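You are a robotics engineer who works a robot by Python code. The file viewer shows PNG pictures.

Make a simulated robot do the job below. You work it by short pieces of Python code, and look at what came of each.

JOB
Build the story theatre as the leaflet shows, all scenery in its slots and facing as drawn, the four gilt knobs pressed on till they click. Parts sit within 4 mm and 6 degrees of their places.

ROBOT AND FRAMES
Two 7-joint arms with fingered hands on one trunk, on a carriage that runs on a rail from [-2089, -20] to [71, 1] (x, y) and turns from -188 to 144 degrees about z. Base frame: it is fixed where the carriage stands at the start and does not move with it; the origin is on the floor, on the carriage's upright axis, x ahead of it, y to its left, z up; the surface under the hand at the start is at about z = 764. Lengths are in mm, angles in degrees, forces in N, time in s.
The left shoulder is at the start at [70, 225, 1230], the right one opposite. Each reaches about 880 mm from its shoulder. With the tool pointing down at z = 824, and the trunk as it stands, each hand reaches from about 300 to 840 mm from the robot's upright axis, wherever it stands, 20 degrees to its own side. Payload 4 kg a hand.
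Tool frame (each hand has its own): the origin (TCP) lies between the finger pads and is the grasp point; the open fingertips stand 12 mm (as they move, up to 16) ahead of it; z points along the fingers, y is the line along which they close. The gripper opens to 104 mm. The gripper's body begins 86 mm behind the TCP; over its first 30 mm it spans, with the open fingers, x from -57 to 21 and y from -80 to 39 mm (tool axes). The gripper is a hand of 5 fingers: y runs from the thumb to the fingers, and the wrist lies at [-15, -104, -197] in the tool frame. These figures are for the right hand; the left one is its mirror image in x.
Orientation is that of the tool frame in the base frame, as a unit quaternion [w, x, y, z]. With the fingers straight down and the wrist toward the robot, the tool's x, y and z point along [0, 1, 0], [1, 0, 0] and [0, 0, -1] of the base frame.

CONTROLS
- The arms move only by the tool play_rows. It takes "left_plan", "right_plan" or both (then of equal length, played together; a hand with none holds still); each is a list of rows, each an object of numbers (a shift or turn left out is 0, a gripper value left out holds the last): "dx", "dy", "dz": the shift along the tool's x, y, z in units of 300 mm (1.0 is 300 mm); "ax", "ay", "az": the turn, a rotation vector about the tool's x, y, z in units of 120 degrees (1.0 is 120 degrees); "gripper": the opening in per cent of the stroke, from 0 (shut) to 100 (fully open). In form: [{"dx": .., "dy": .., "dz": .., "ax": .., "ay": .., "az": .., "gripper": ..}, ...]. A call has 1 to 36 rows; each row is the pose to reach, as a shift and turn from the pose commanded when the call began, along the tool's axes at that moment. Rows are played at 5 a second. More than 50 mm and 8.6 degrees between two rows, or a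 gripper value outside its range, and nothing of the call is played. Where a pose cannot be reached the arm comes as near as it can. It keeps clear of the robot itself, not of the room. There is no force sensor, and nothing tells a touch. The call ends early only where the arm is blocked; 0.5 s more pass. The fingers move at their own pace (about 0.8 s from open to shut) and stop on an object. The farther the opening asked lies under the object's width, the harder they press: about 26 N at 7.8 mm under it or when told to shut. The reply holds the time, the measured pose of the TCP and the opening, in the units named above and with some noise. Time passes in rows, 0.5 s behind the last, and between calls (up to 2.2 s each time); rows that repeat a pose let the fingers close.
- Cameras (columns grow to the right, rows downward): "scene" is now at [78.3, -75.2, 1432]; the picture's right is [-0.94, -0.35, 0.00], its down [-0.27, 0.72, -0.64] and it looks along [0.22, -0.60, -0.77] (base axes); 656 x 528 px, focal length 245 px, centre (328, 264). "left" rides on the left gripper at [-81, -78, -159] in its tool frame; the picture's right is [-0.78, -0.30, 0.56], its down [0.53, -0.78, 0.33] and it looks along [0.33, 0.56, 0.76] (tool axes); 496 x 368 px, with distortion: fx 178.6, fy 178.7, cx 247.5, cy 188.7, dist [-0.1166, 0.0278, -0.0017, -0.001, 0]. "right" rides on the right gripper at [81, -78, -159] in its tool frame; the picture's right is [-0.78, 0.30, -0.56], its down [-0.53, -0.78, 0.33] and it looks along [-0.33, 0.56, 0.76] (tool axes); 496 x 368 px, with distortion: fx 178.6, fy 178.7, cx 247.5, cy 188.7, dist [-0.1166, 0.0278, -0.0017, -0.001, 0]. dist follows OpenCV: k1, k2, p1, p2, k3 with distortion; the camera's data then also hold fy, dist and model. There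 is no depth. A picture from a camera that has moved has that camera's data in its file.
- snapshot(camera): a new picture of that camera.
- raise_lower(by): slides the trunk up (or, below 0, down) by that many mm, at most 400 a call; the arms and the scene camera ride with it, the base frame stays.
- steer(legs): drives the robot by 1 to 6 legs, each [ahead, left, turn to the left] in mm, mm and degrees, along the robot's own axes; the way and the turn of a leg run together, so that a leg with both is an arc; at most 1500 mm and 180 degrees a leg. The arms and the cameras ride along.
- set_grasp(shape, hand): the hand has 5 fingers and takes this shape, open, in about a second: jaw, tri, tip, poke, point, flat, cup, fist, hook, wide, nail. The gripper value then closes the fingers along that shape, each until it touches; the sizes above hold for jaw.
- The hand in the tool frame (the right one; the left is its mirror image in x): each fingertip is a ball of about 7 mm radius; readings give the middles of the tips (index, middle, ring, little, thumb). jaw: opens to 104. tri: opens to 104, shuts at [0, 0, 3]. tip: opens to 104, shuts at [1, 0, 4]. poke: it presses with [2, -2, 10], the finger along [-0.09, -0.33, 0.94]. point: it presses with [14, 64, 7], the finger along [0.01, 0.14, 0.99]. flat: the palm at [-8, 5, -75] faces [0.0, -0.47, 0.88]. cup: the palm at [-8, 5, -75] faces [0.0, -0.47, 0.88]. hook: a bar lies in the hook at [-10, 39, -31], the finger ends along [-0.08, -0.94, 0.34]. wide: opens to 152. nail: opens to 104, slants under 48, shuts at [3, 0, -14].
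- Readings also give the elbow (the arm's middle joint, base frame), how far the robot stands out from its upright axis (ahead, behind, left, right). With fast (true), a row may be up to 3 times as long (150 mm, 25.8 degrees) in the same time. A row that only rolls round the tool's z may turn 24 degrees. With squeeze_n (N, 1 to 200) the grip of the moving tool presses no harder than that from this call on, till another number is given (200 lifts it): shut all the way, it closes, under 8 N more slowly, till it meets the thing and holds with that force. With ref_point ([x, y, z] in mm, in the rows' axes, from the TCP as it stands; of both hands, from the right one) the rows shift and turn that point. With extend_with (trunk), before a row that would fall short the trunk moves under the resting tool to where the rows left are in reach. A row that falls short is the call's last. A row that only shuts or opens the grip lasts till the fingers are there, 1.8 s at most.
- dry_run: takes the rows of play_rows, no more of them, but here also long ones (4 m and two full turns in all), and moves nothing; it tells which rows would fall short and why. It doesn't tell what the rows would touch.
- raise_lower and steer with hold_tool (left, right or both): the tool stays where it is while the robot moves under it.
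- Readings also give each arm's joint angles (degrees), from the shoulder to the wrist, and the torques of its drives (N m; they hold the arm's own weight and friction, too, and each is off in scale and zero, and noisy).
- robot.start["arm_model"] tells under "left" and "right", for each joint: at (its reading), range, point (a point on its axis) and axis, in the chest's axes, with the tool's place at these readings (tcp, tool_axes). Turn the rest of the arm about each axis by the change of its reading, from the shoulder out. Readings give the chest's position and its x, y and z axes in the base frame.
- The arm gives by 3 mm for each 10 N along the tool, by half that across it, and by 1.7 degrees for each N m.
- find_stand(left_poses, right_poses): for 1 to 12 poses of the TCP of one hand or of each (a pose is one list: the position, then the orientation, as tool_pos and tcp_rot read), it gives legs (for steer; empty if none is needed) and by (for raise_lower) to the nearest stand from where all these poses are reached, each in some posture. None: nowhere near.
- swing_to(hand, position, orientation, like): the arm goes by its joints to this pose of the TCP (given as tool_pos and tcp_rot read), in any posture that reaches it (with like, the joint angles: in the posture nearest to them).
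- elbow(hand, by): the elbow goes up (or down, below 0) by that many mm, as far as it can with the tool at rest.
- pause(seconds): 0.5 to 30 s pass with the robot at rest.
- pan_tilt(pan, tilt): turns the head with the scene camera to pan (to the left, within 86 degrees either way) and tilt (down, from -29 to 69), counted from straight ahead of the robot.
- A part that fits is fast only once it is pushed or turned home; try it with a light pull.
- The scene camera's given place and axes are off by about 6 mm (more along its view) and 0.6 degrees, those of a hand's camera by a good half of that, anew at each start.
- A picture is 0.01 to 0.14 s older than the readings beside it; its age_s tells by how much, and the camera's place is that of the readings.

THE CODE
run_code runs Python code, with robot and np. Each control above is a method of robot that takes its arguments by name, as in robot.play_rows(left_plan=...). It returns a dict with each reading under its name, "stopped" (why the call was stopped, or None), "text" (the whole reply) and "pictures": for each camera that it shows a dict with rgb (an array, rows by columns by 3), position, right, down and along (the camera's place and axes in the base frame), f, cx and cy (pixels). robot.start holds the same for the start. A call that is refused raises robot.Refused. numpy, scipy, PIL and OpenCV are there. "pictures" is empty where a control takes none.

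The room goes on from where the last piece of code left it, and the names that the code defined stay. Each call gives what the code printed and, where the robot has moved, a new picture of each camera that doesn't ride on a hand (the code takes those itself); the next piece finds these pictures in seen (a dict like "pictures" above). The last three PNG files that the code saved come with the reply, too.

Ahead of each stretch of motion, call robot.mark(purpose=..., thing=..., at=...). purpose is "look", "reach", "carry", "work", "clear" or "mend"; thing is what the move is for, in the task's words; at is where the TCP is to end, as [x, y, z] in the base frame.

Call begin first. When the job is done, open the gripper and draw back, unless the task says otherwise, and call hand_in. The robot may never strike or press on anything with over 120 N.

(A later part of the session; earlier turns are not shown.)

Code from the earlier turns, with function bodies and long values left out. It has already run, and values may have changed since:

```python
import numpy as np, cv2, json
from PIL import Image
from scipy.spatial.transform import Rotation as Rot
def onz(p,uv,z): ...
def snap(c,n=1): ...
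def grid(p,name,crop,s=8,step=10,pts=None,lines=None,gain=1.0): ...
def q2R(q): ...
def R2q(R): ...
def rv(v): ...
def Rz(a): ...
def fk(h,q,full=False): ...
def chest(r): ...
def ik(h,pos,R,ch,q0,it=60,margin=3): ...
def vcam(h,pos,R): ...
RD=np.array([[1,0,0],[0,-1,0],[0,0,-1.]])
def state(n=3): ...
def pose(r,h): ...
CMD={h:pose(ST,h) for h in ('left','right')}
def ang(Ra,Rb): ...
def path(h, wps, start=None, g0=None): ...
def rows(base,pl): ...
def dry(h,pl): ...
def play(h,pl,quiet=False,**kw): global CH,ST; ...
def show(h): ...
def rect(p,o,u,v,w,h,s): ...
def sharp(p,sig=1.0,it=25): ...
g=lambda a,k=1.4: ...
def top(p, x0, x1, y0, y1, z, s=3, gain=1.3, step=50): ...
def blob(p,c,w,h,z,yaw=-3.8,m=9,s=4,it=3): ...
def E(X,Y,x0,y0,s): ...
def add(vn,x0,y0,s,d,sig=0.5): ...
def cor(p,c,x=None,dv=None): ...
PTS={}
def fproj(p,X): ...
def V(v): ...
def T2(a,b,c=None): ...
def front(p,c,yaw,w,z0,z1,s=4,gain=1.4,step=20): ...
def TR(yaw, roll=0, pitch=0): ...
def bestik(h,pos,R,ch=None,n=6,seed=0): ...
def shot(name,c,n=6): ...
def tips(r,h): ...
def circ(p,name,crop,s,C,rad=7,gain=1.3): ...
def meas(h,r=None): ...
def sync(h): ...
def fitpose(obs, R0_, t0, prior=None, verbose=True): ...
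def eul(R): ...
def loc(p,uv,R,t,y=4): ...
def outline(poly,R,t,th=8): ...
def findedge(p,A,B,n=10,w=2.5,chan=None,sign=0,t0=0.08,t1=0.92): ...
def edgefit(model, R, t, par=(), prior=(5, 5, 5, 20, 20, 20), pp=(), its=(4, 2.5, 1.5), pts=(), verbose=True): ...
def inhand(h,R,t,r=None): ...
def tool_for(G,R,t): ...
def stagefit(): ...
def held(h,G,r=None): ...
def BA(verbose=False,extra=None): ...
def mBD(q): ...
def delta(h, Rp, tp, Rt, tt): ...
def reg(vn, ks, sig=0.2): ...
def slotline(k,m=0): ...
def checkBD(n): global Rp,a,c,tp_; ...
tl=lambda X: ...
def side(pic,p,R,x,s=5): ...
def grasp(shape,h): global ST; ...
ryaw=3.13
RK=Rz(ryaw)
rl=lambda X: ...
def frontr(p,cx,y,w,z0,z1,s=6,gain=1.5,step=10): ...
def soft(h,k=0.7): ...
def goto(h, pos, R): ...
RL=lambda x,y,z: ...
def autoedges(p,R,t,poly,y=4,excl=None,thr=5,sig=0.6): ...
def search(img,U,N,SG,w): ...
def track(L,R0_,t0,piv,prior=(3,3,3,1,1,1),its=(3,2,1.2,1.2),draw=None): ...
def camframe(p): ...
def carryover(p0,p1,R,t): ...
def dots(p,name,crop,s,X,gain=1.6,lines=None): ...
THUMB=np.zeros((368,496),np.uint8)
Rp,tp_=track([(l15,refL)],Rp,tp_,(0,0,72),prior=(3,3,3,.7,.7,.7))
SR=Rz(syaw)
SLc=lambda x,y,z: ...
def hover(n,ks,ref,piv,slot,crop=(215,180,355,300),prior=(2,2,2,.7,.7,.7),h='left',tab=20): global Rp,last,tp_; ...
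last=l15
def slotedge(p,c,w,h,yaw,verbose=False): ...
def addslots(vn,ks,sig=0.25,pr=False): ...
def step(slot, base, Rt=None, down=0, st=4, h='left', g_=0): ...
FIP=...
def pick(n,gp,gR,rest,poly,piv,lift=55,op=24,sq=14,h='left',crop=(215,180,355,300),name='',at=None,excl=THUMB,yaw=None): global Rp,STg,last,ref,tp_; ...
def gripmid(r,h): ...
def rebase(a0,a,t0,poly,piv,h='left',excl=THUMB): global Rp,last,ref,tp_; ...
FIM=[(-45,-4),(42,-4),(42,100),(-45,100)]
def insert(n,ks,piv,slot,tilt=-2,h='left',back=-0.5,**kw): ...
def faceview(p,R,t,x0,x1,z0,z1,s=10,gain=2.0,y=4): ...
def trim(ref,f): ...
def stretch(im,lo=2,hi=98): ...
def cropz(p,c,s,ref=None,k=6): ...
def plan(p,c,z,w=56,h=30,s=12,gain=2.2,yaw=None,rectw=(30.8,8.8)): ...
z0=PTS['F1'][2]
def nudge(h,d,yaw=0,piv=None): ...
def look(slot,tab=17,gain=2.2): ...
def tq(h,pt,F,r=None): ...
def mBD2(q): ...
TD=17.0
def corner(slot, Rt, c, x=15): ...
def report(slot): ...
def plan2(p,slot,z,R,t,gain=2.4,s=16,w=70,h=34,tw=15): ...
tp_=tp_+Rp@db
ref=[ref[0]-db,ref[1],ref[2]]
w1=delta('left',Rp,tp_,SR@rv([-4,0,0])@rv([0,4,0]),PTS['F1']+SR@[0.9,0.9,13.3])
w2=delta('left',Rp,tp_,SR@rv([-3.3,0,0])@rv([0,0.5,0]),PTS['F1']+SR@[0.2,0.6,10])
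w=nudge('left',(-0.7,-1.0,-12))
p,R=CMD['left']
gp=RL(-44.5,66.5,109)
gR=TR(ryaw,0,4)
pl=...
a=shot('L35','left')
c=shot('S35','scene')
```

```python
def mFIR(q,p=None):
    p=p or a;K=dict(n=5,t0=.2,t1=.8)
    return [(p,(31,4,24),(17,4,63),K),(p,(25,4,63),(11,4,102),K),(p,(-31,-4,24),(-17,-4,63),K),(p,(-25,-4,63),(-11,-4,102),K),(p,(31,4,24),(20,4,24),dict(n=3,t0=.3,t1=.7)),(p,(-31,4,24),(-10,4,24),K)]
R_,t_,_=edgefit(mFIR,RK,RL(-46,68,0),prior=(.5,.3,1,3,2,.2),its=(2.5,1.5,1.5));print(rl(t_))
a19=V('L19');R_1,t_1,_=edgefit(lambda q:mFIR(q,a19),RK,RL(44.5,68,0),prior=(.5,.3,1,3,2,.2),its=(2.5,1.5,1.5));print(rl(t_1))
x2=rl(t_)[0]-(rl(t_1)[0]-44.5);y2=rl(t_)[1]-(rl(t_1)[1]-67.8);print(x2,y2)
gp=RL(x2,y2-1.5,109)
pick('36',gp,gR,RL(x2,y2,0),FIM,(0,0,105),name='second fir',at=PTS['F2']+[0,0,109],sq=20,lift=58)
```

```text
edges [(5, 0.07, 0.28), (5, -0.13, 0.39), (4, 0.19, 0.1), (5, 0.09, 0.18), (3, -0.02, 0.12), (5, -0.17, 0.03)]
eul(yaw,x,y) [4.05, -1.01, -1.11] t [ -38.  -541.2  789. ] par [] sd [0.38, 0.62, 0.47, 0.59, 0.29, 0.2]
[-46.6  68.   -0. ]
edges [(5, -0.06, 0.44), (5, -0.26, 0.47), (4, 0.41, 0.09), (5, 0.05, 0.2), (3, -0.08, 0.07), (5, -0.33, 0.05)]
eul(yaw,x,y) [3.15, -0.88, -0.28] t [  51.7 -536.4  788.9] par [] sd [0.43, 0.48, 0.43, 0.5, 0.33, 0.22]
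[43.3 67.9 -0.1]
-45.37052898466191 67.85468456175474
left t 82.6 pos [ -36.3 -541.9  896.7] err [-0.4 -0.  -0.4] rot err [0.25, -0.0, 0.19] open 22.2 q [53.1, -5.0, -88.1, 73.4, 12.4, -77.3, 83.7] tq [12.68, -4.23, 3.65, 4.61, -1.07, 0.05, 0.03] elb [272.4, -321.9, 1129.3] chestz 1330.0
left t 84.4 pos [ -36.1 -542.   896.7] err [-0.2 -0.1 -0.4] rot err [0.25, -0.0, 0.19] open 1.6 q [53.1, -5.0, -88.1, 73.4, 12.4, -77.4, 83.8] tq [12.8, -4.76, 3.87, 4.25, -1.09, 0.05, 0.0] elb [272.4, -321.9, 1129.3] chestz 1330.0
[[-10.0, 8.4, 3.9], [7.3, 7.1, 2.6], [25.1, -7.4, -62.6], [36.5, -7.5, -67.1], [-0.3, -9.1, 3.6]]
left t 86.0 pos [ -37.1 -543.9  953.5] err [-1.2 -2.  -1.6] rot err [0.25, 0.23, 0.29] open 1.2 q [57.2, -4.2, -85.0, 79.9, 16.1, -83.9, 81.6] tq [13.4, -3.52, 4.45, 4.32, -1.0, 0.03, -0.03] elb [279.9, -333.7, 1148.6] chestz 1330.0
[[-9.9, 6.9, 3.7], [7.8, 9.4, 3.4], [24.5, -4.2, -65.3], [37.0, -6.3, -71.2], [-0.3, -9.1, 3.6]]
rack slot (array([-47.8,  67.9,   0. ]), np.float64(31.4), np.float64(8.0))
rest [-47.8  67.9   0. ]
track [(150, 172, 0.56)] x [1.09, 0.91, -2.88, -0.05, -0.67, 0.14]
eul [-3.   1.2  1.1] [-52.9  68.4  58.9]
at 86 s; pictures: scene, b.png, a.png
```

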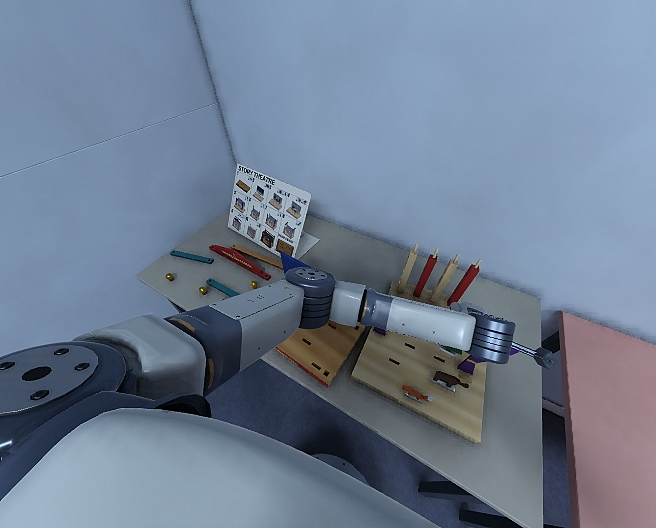

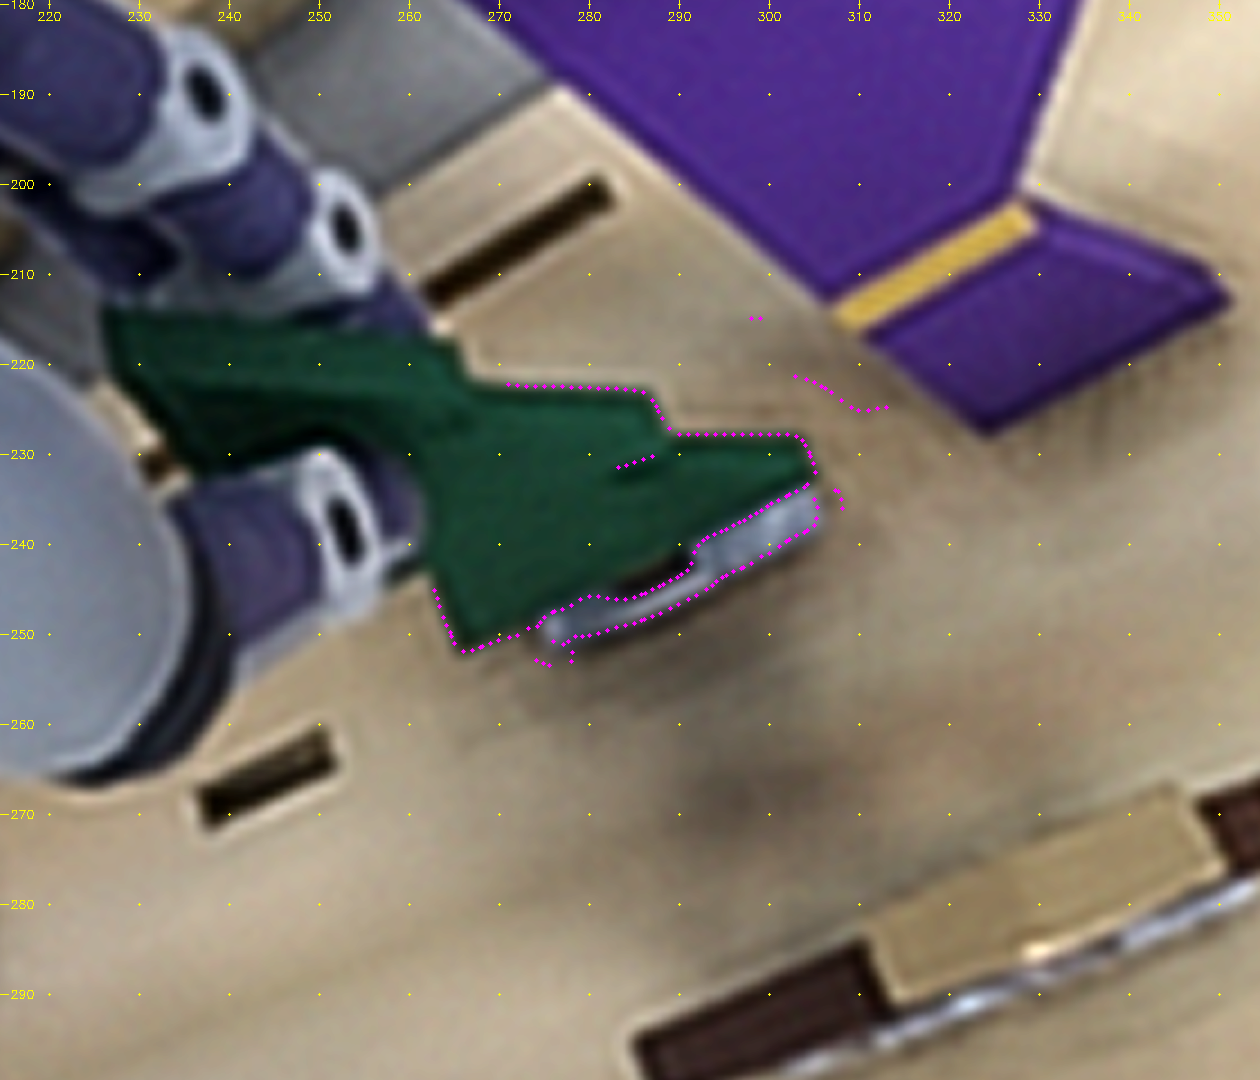

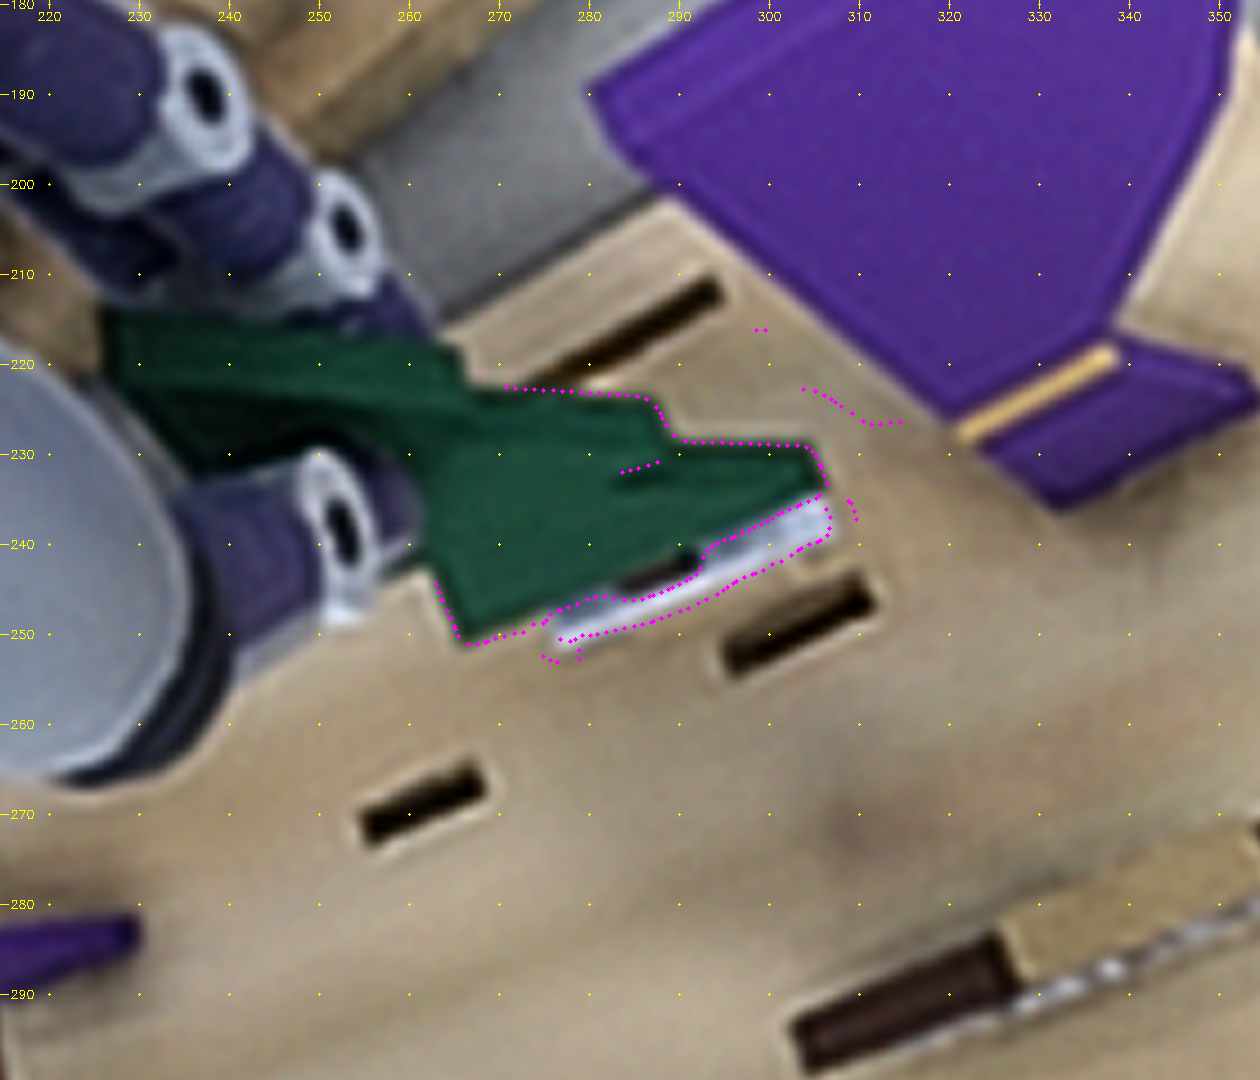

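```python
rebase(V('L36g'),V('L36l'),RL(-46.3,67.9,0),FIM,(0,0,105))
R31=SR@Rot.from_euler('ZXY',[0.1,-4.1,8.3],degrees=True).as_matrix();t31=PTS['F1']+SR@[-0.5,1.0,22.1]+R31@[0.7,0,0]
refF=autoedges(V('L31'),R31,t31,[(-25,-2),(34,-2),(34,60),(-20,60)],excl=THUMB,thr=6)
G=inhand('left',Rp,tp_);soft('left')
Rt=SR@rv([-3.5,0,0])@rv([0,-7,0])
w0=tool_for(G,RK,RL(20,80,58));w1=tool_for(G,RK,RL(35,150,58));w2=tool_for(G,Rz(0),(140,-435,846));w3=tool_for(G,Rt,corner('F2',Rt,(-22,28,30),-15));w4=tool_for(G,Rt,corner('F2',Rt,(-12,0,16),-15));w5=tool_for(G,Rt,corner('F2',Rt,(-12,0,6),-15))
pl=path('left',[(*w0,0,28),(*w1,0,36),(*w2,0,40),(*w3,0,40),(*w4,0,17),(*w5,0,5)])
print(dry('left',pl),'tool',eul(SR.T@w5[1]@RD.T),'bd edge',w5[1].T@(SLc(-100,-85,185)-w5[0]))
play('left',pl)
KS=['MO','FX','PBR','C2','PFR']
hover('37',KS,ref,(0,0,105),'F2',prior=(3,2,4,.3,.3,.3));report('F2')
Rq,tq_=track([(last,refF)],Rp,tp_,(0,0,105),prior=(3,2,4,1,.5,.3));print(eul(SR.T@Rq),SR.T@(tq_-PTS['F2']))
Image.fromarray(plan2(sharp(last,1.0,15),'F2',z0,Rp,tp_)).save('b.png')
```

```text
grip at [  0.8  -0.3 104.2] tilt 0.2
track [(148, 169, 0.56)] x [1.1, 0.95, -2.81, -0.02, -0.73, 0.16]
eul [-2.9  1.4  1.1] [-51.5  68.3  58.9]
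every row is in reach
left fingertips at the last pose, as now bent (base frame): [[280.0, -467.0, 918.0], [298.0, -469.0, 921.0], [306.0, -445.0, 989.0], [317.0, -443.0, 996.0], [290.0, -450.0, 918.0]] tool [ 2.  -9.2 -7.8] bd edge [  1.6  54.2 -47.3]
left t 89.5 pos [ 289.3 -459.5  921.6] err [-0.9  0.7 -0.3] rot err [0.07, -0.06, 0.13] open 1.8 q [53.9, 51.0, -94.5, 120.8, 3.9, -70.6, 81.8] tq [9.46, 1.8, 4.04, 3.98, -1.3, -0.01, 0.07] elb [563.2, -206.8, 1192.4] chestz 1330.1
L37 dv [-0.08, -0.3, -0.21, -0.02, 0.01, -0.04] res 0.1
track [(120, 168, 0.47)] x [-0.41, 0.24, 5.27, 1.8, -0.06, 0.15]
piece eul [ 5.5 -3.9 -6.7] base offset [ 4.7  2.  24. ] tab end offset [7.1 0.9 4.2]
low corners [array([21.6,  2.6,  8.9]), array([-8.1, -0.5,  5.4])]
track [(70, 90, 0.25)] x [-0.56, 0.52, -2.99, 0.54, 0.34, -0.07]
[ 2.6 -4.5 -6.2] [ 4.   0.7 23.9]
at 90 s; pictures: scene, a.png, b.png
```

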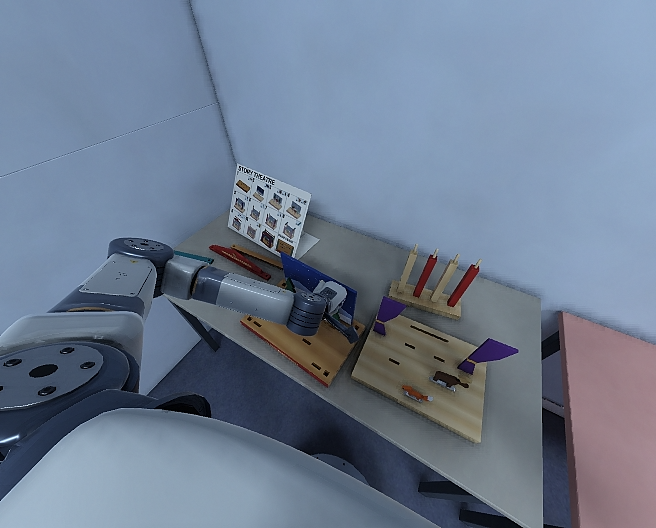

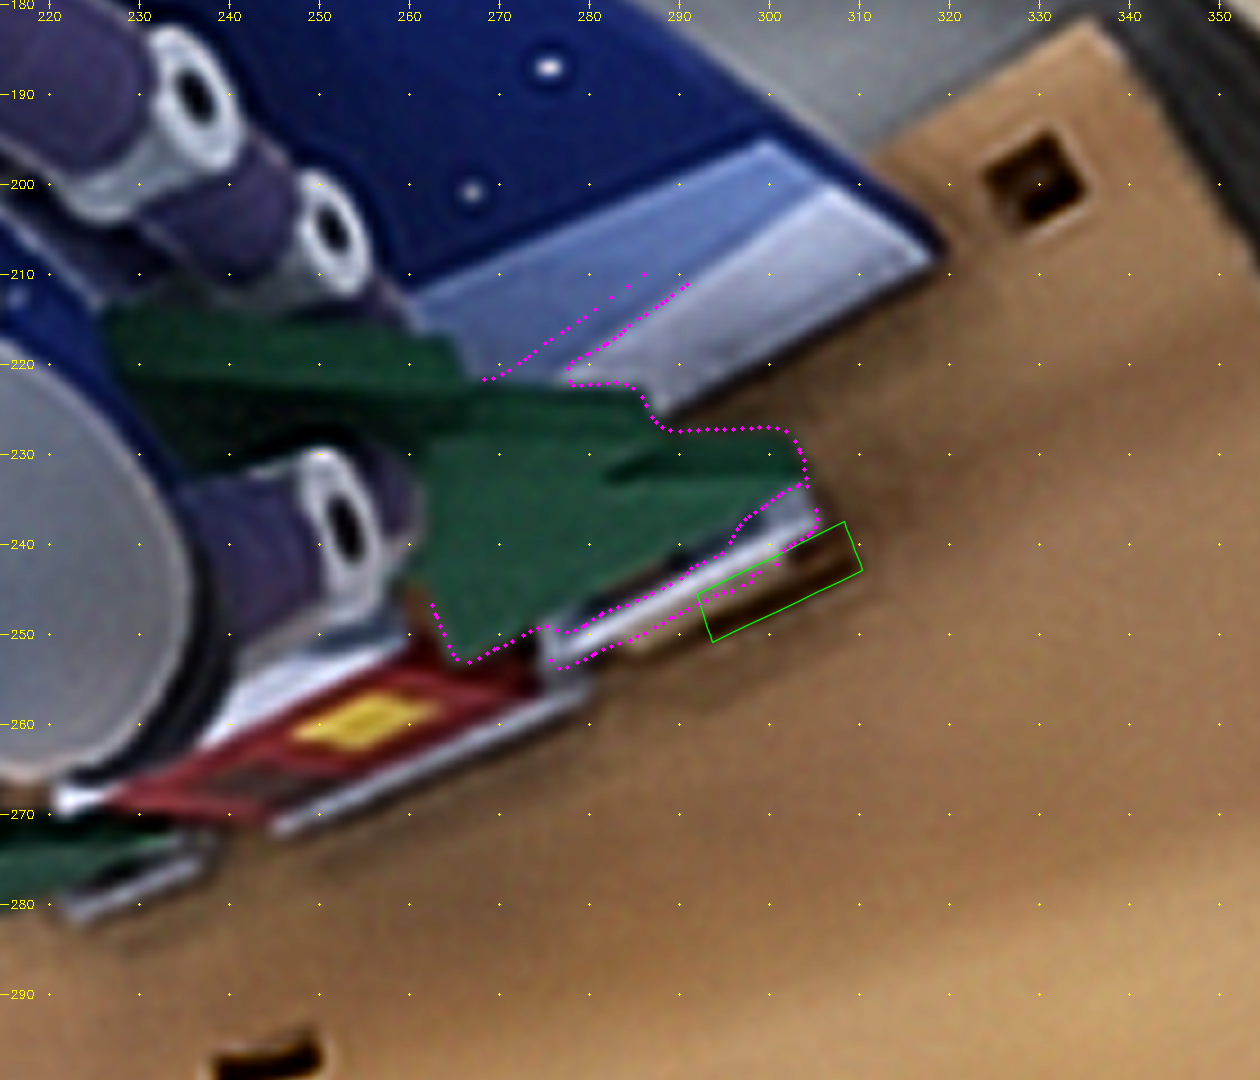

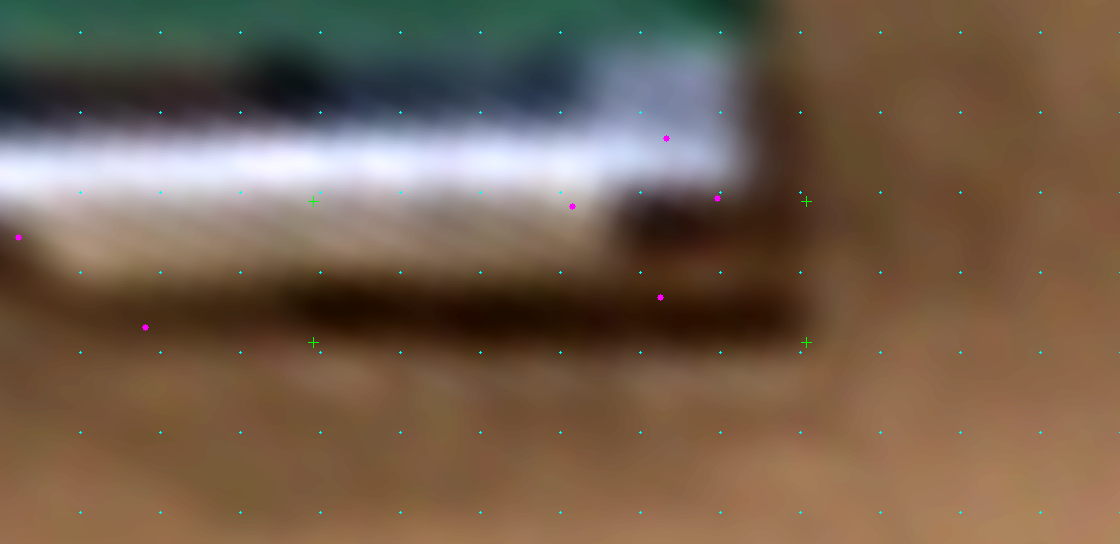

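```python
Rp,tp_=Rq,tq_;ref=refF;report('F2')
Rt=SR@rv([-4.2,0,0])@rv([0,-7,0])
w=delta('left',Rp,tp_,Rt,corner('F2',Rt,(-12.3,0,2),-15))
play('left',path('left',[(*w,0,8)]))
hover('38',KS,ref,(0,0,105),'F2',prior=(3,2,4,.4,.4,.3));report('F2')
Image.fromarray(plan2(sharp(last,1.0,15),'F2',z0,Rp,tp_)).save('b.png')
```

```text
low corners [array([20.7,  0.3,  8.7]), array([-9. , -1.3,  5.4])]
left t 90.1 pos [ 286.1 -458.8  919.5] err [0.5 0.4 1. ] rot err [-0.16, -0.23, 0.18] open 1.8 q [54.0, 50.7, -95.2, 120.6, 3.4, -69.5, 80.0] tq [9.39, 2.0, 4.15, 3.91, -1.21, -0.03, -0.03] elb [565.3, -205.9, 1190.2] chestz 1330.1
L38 dv [0.06, -0.03, -0.58, 0.02, 0.02, -0.03] res 0.13
track [(63, 90, 0.34)] x [-0.18, -0.29, -0.08, 0.04, 0.14, -0.08]
piece eul [-0.2 -4.6 -7.6] base offset [ 1.8  0.8 21.5] tab end offset [ 4.5 -0.7  1.7]
low corners [array([18.9, -0.4,  6.6]), array([-10.8,  -0.6,   2.7])]
at 90 s; pictures: scene, a.png, b.png
```

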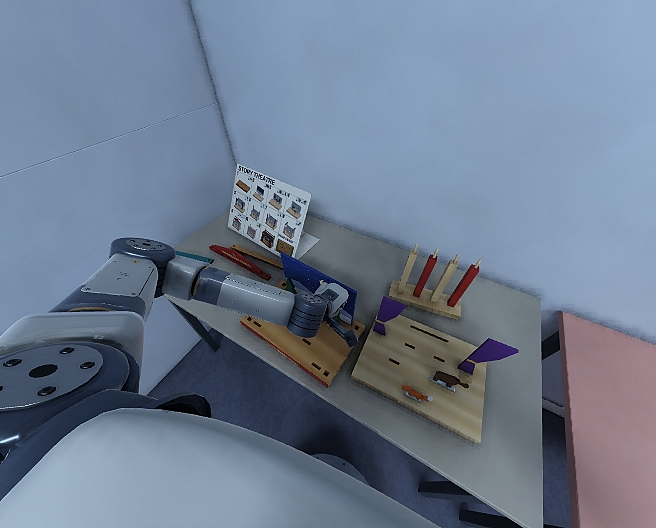

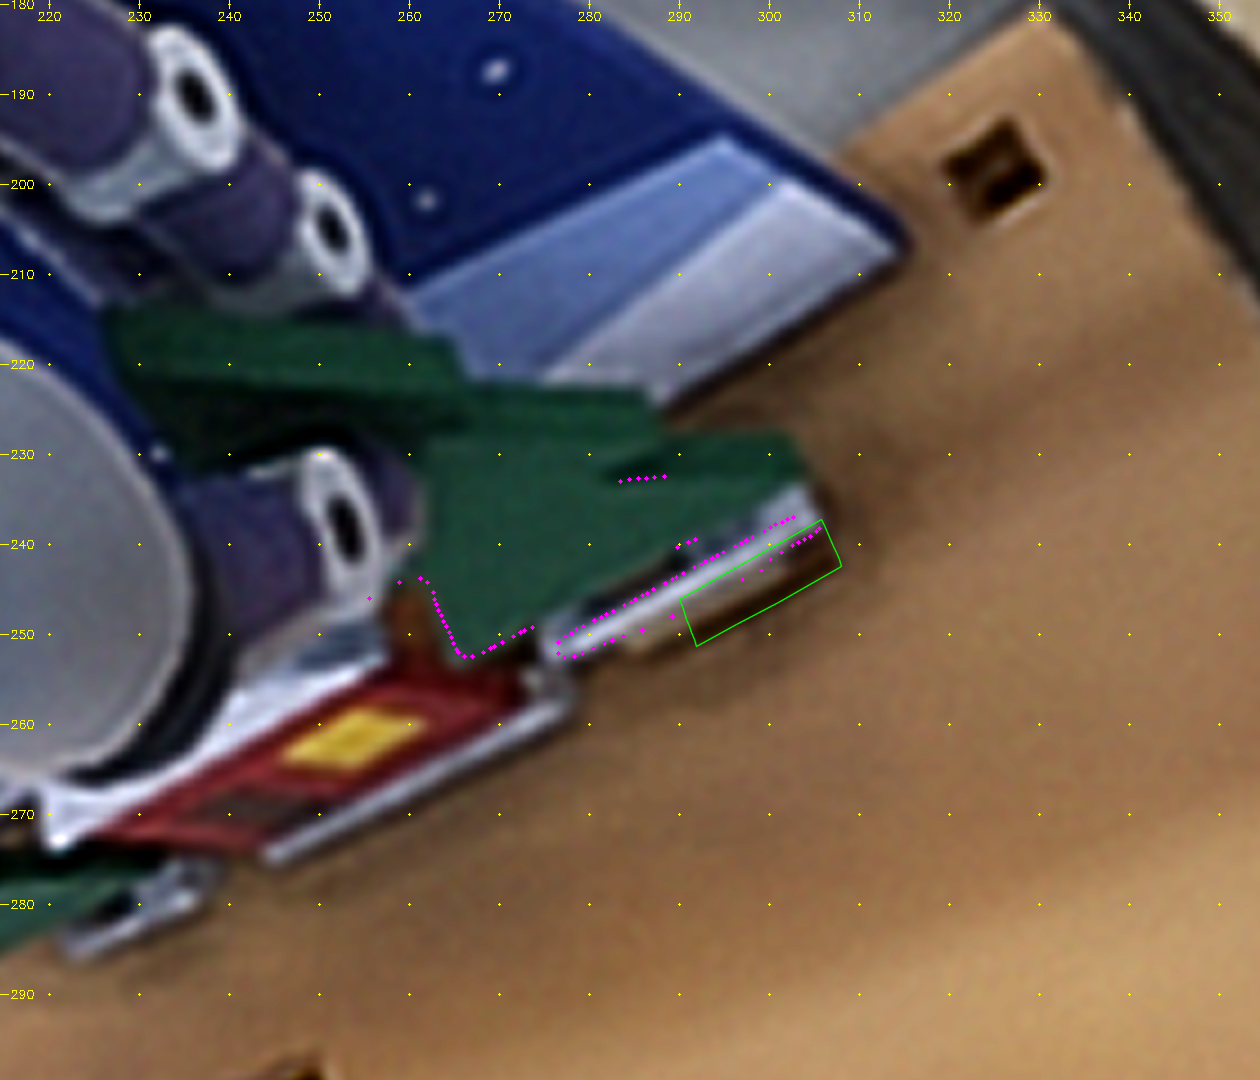

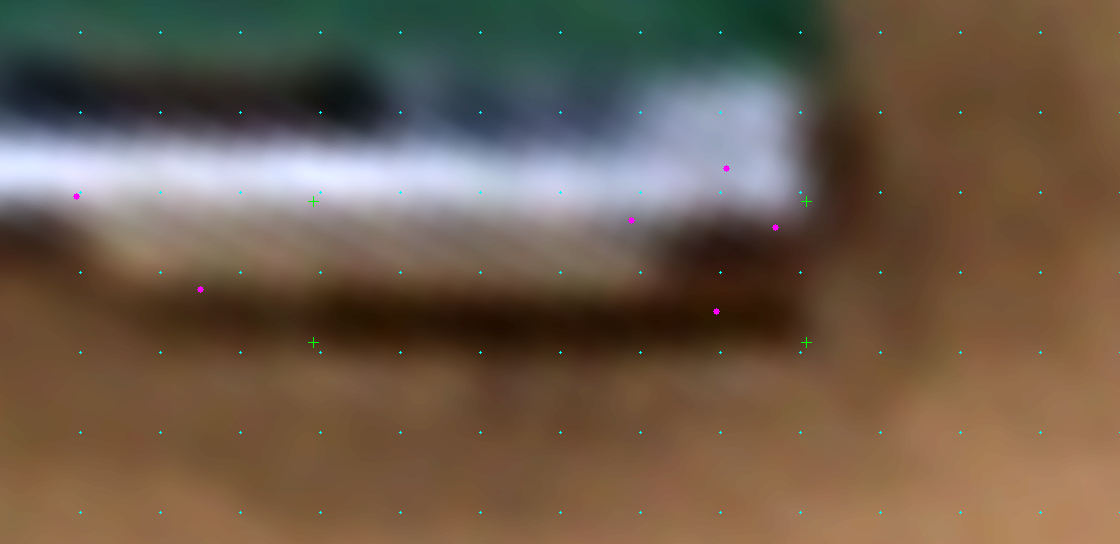

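```python
db=np.array([1.3,0,0]);tp_=tp_+Rp@db;ref=autoedges(last,Rp,tp_,[(-33,-2),(30,-2),(30,45),(-24,45),(-33,22)],excl=THUMB,thr=6)
w=nudge('left',(-2.8,0.4,-1))
play('left',path('left',[(*w,0,4),(w[0]+[0,0,-5],w[1],0,2.5)]))
hover('39',KS,ref,(0,0,105),'F2',prior=(3,2,4,.4,.4,.3));report('F2')
Image.fromarray(plan2(sharp(last,1.0,15),'F2',z0,Rp,tp_)).save('b.png')
```

```text
left t 90.9 pos [ 283.  -458.9  914.2] err [ 0.1 -0.2  1.7] rot err [-0.16, -0.23, 0.18] open 1.2 q [53.3, 49.9, -95.2, 119.8, 2.7, -69.6, 80.3] tq [9.42, 1.7, 4.27, 4.05, -1.13, -0.03, 0.05] elb [561.8, -208.3, 1188.3] chestz 1330.1
L39 dv [-0.37, 0.05, -0.46, 0.02, 0.04, 0.0] res 0.12
track [(80, 80, 0.23)] x [0.29, -0.17, -0.91, 0.04, -0.01, -0.04]
piece eul [-1.1 -4.2 -7.7] base offset [ 0.3  1.1 15.8] tab end offset [ 2.9 -0.4 -4. ]
low corners [array([17.4, -0.3,  1. ]), array([-12.3,  -0. ,  -3.1])]
at 91 s; pictures: scene, a.png, b.png
```

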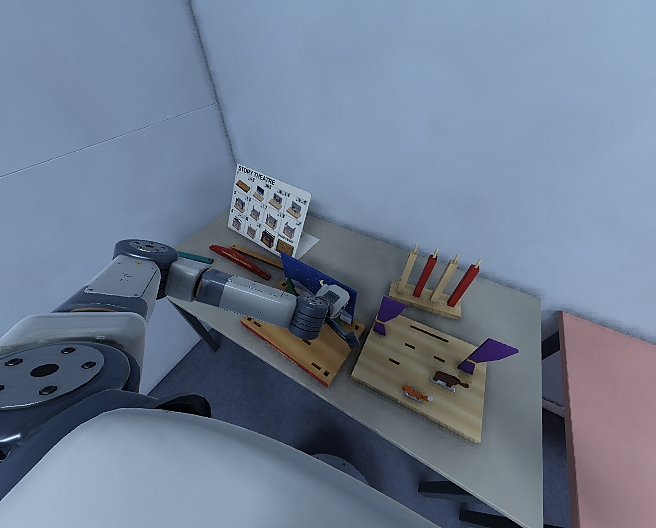

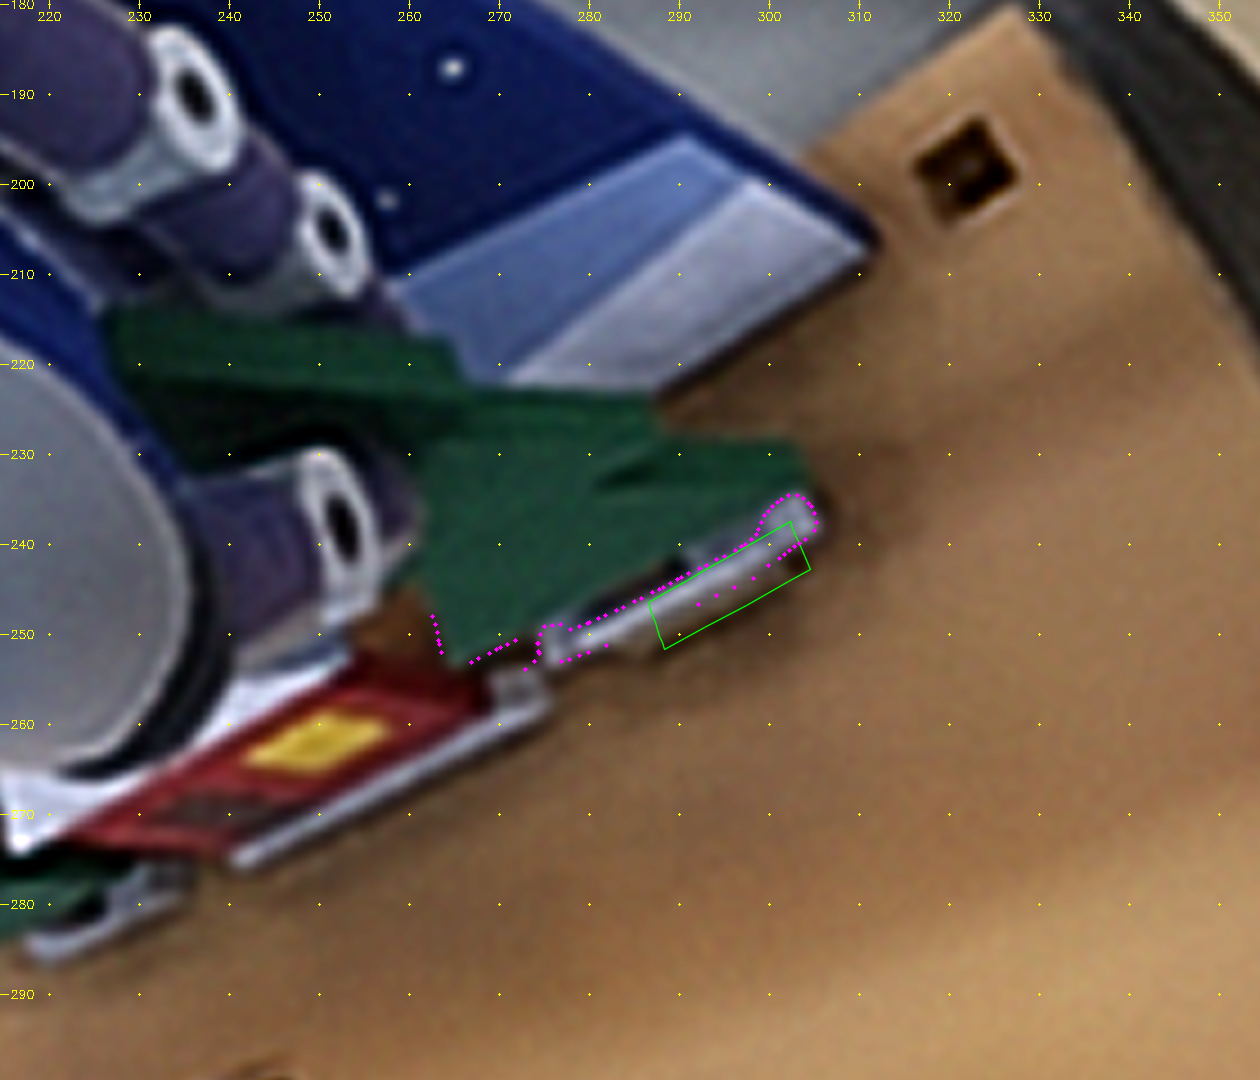

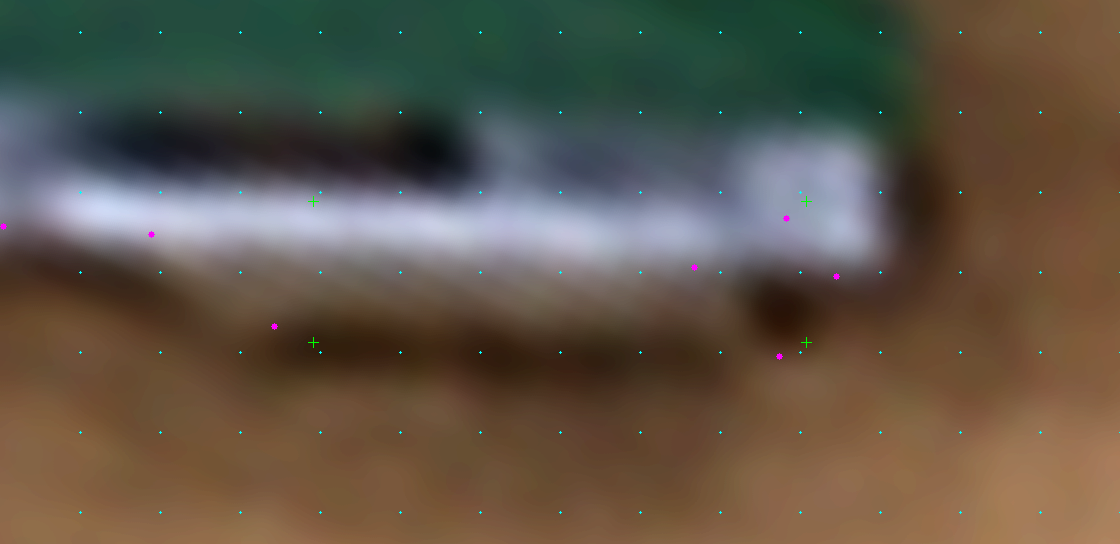

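```python
def unroll(slot,side,tilt=(-4,-3.3),roll=None,h='left',extra=0.6):
    r0=eul(SR.T@Rp)[2];c=SR.T@(tp_+Rp@[15*side,0,-TD]-PTS[slot])
    Ra=SR@rv([tilt[0],0,0])@rv([0,r0,0]);Rb=SR@rv([tilt[0],0,0])@rv([0,r0/2,0]);Rc=SR@rv([tilt[1],0,0])
    w0=delta(h,Rp,tp_,Ra,corner(slot,Ra,(side*(14.9+extra),c[1],min(c[2],-3)-0.3),15*side))
    w1=delta(h,Rp,tp_,Rb,corner(slot,Rb,(side*(15+extra/2),-0.2,-5.3),15*side))
    w2=delta(h,Rp,tp_,Rc,PTS[slot]+SR@[0,0.5,9])
    play(h,path(h,[(*w0,0,4),(*w1,0,5),(*w2,0,5)]))
def home(slot,h='left',dy=-1.0):
    o=SR.T@(tp_-PTS[slot]);w=nudge(h,(-0.5*o[0],dy,-o[2]-0.8));play(h,path(h,[(*w,0,4)]))
unroll('F2',-1)
hover('40',KS,ref,(0,0,105),'F2',prior=(3,2,4,.4,.4,.3));report('F2')
if tp_[2]-z0<12.5:
    home('F2');hover('41',KS,ref,(0,0,105),'F2',prior=(3,2,4,.4,.4,.3))
```

```text
left t 92.4 pos [ 297.1 -462.   907.9] err [0.4 0.2 0.9] rot err [0.0, -0.26, 0.03] open 1.1 q [54.0, 54.8, -94.8, 118.3, 6.2, -58.2, 83.4] tq [9.06, 2.47, 4.38, 3.64, -1.23, 0.02, 0.04] elb [574.7, -188.7, 1201.7] chestz 1329.4
L40 dv [-0.53, 0.42, -0.12, 0.04, 0.04, 0.01] res 0.1
track [(79, 80, 0.22)] x [-0.13, 0.19, -0.89, 0.05, 0.09, -0.03]
piece eul [-1.  -3.2  0.2] base offset [-0.6  0.7  8.2] tab end offset [ -0.8  -0.4 -11.8]
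low corners [array([14.3, -0.5, -8.8]), array([-15.7,   0. ,  -8.7])]
left t 93.4 pos [ 295.9 -463.2  901.3] err [-1.1  0.   3.3] rot err [-0.23, -0.37, 0.04] open 1.3 q [53.2, 54.3, -94.7, 117.0, 5.2, -57.5, 83.8] tq [7.81, 1.96, 3.36, 3.35, -0.68, 0.16, 0.01] elb [576.1, -191.9, 1195.7] chestz 1328.5
L41 dv [-0.18, -0.23, -0.72, -0.01, 0.03, -0.03] res 0.11
track [(79, 80, 0.4)] x [0.48, 0.14, -1.12, 0.01, -0.03, 0.01]
piece eul [-2.1 -2.9  0.4] base offset [-0.6  0.1  1.4] tab end offset [ -0.8  -1.  -18.6]
at 93 s; pictures: scene, a.png
```

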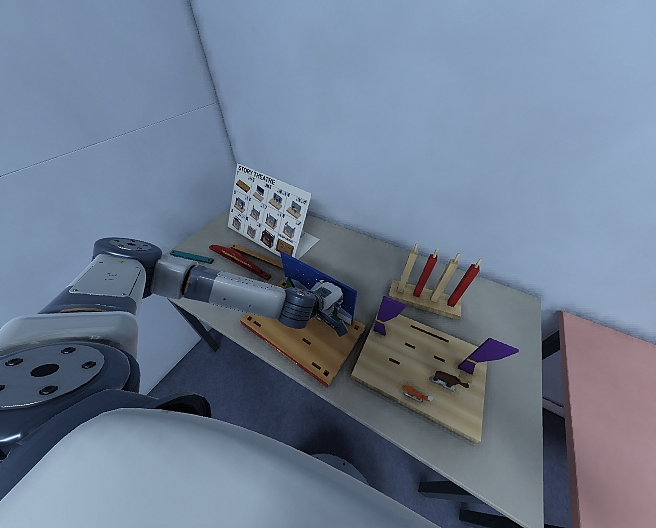

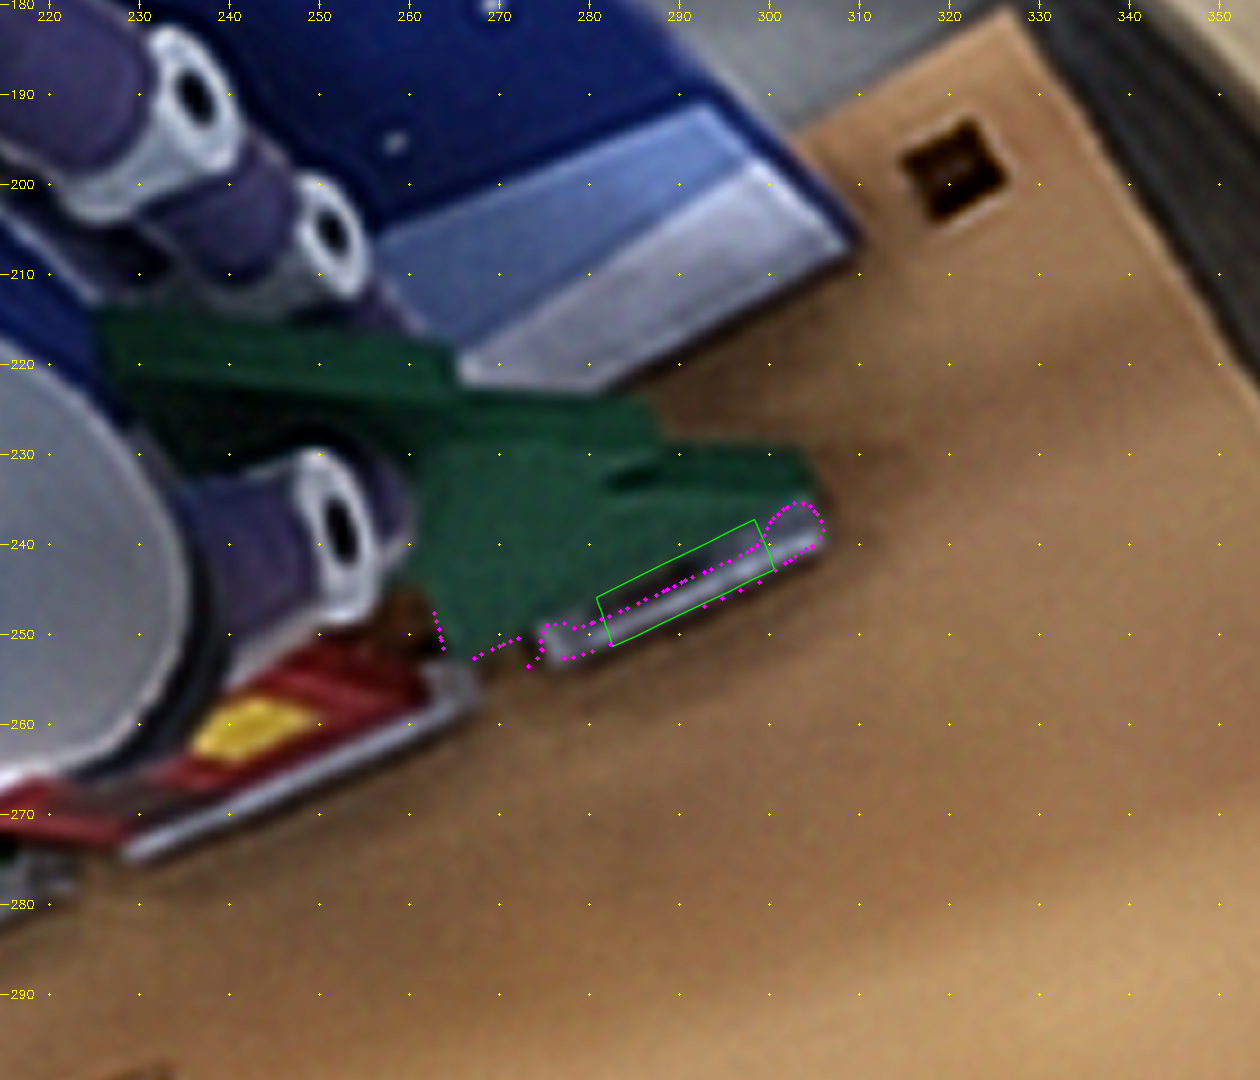

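```python
A=[frontr(p,-68,141.7,120,-10,115,5) for p in (sharp(V('L13')),sharp(V('L14')),V('R13'))]
Image.fromarray(np.hstack(A[:2])).save('a.png')
l13=V('L13')
for uv in [(785,762),(803,800),(1185,575),(1216,622)]: print('fox',[rl(onz(l13,E(*uv,200,150,6),789+z)) for z in (45,)])
A=[frontr(p,0,211.5,110,-10,90,6) for p in (V('S12'),sharp(V('L12')))]
Image.fromarray(np.hstack(A)).save('b.png')
Image.fromarray(cropz(V('S12'),(395,365,475,410),14)).save('c.png')
```

```text
fox [array([ 34.2, 205.4,  45. ])]
fox [array([ 34.3, 212.2,  45. ])]
fox [array([-38.9, 204.2,  45. ])]
fox [array([-38.6, 212.2,  45. ])]
at 93 s; pictures: a.png, b.png, c.png
```

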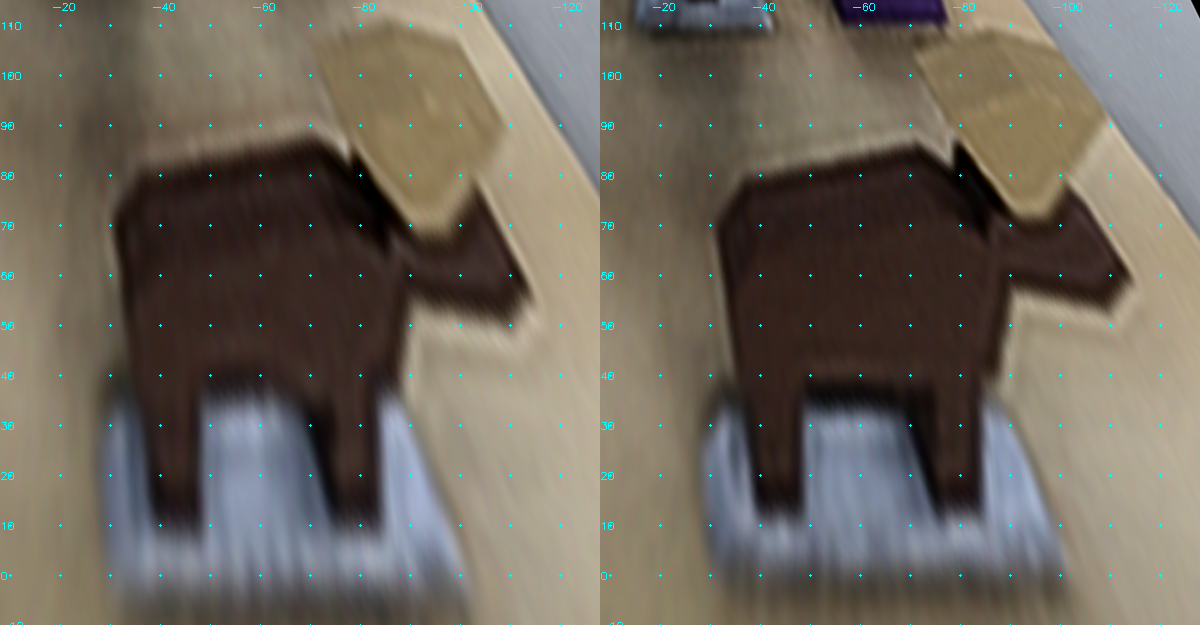

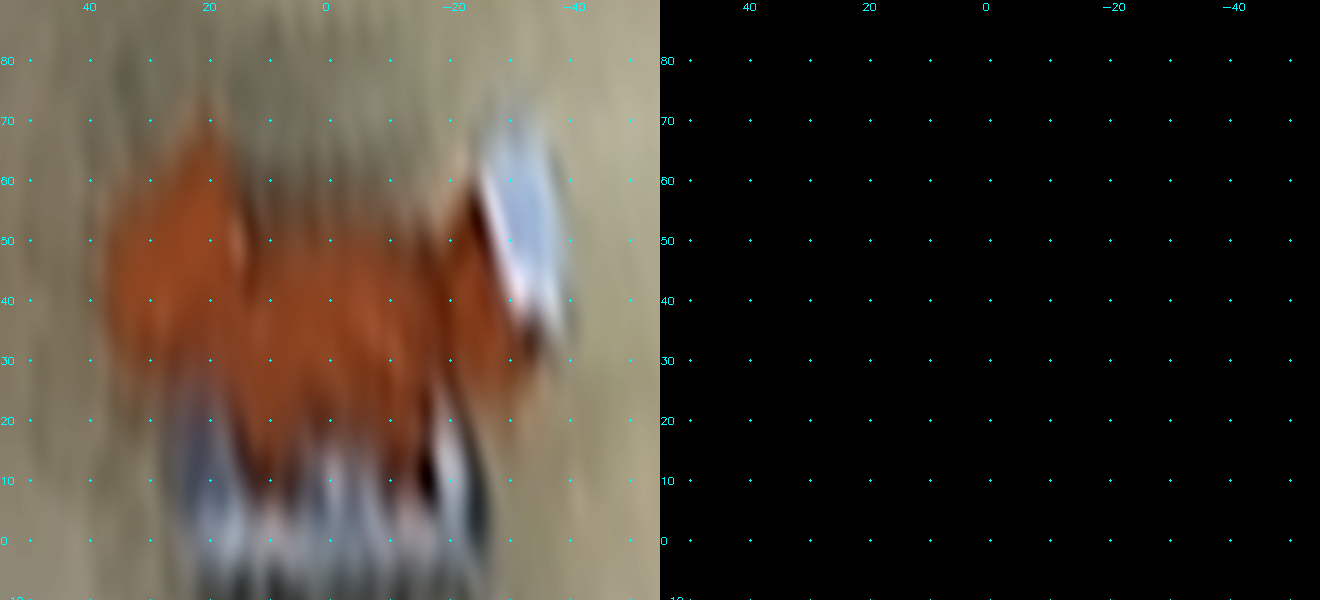

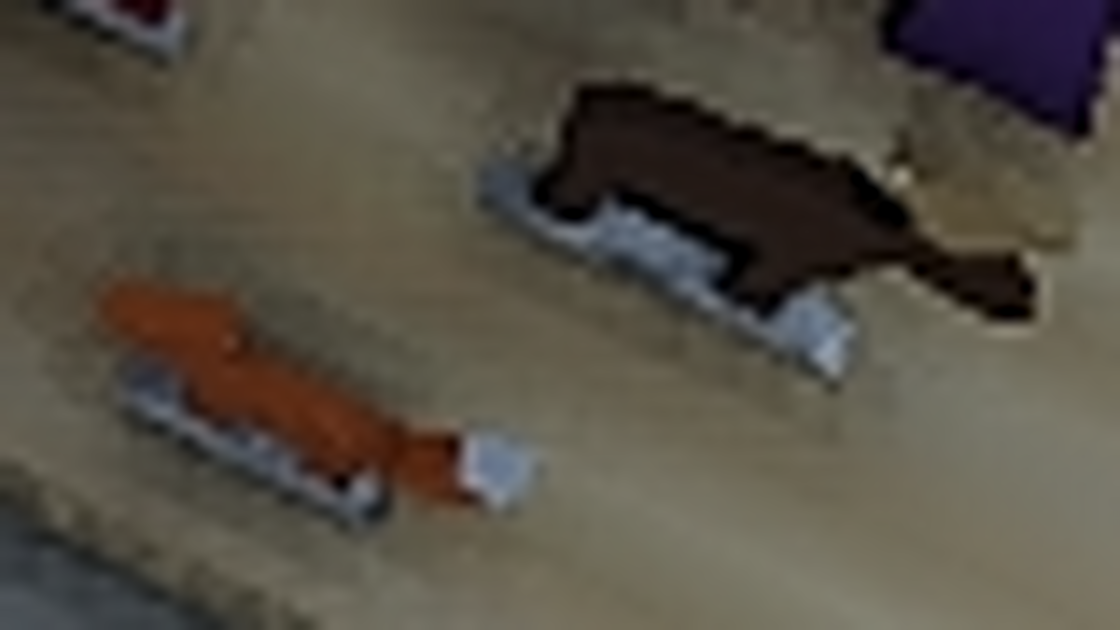

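```python
robot.mark(purpose="clear",thing="second fir",at=[285,-440,960])
p,R=CMD['left']
play('left',path('left',[(None,None,15),(p+[0,0,3],R,15),(p+SR@[0,1.5,45],R,15,14),(p+SR@[-14,22,60],R,22,25)]),quiet=True);soft('left')
gp=RL(-62,136.5,57.5);gR=TR(ryaw,0,4)
robot.mark(purpose="reach",thing="moose",at=gp.tolist())
pl=path('left',[((130,-440,945),gR,30),(gp+[25,6,68],None,30,42),(gp+[0,0,55],None,30,25),(gp+[0,0,40],None,30,15)])
print(dry('left',pl));play('left',pl)
a=shot('L42','left')
MOP=[(34,0),(34,10),(28,10),(31,39),(32,62),(26,66),(-6,71),(-19,64),(-12,90),(-42,90),(-32,68),(-46,56),(-24,57),(-19,39),(-17,10),(-34,10),(-34,0)]
grid(sharp(a),'a.png',(200,170,360,300),8,gain=1.5,lines=outline(MOP,RK,RL(-66,137.7,0))[:1])
```

```text
every row is in reach
left fingertips at the last pose, as now bent (base frame): [[-64.0, -493.0, 884.0], [-47.0, -492.0, 884.0], [-32.0, -461.0, 942.0], [-21.0, -459.0, 947.0], [-58.0, -455.0, 882.0]]
left t 98.9 pos [ -55.4 -473.   887.5] err [1.8 0.7 1. ] rot err [-0.01, -0.01, -0.03] open 29.6 q [49.5, -5.8, -92.7, 81.2, 8.7, -85.1, 90.3] tq [11.5, -4.18, 3.8, 4.77, -1.21, 0.01, 0.06] elb [266.9, -307.2, 1108.9] chestz 1329.9
at 99 s; pictures: scene, a.png
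```

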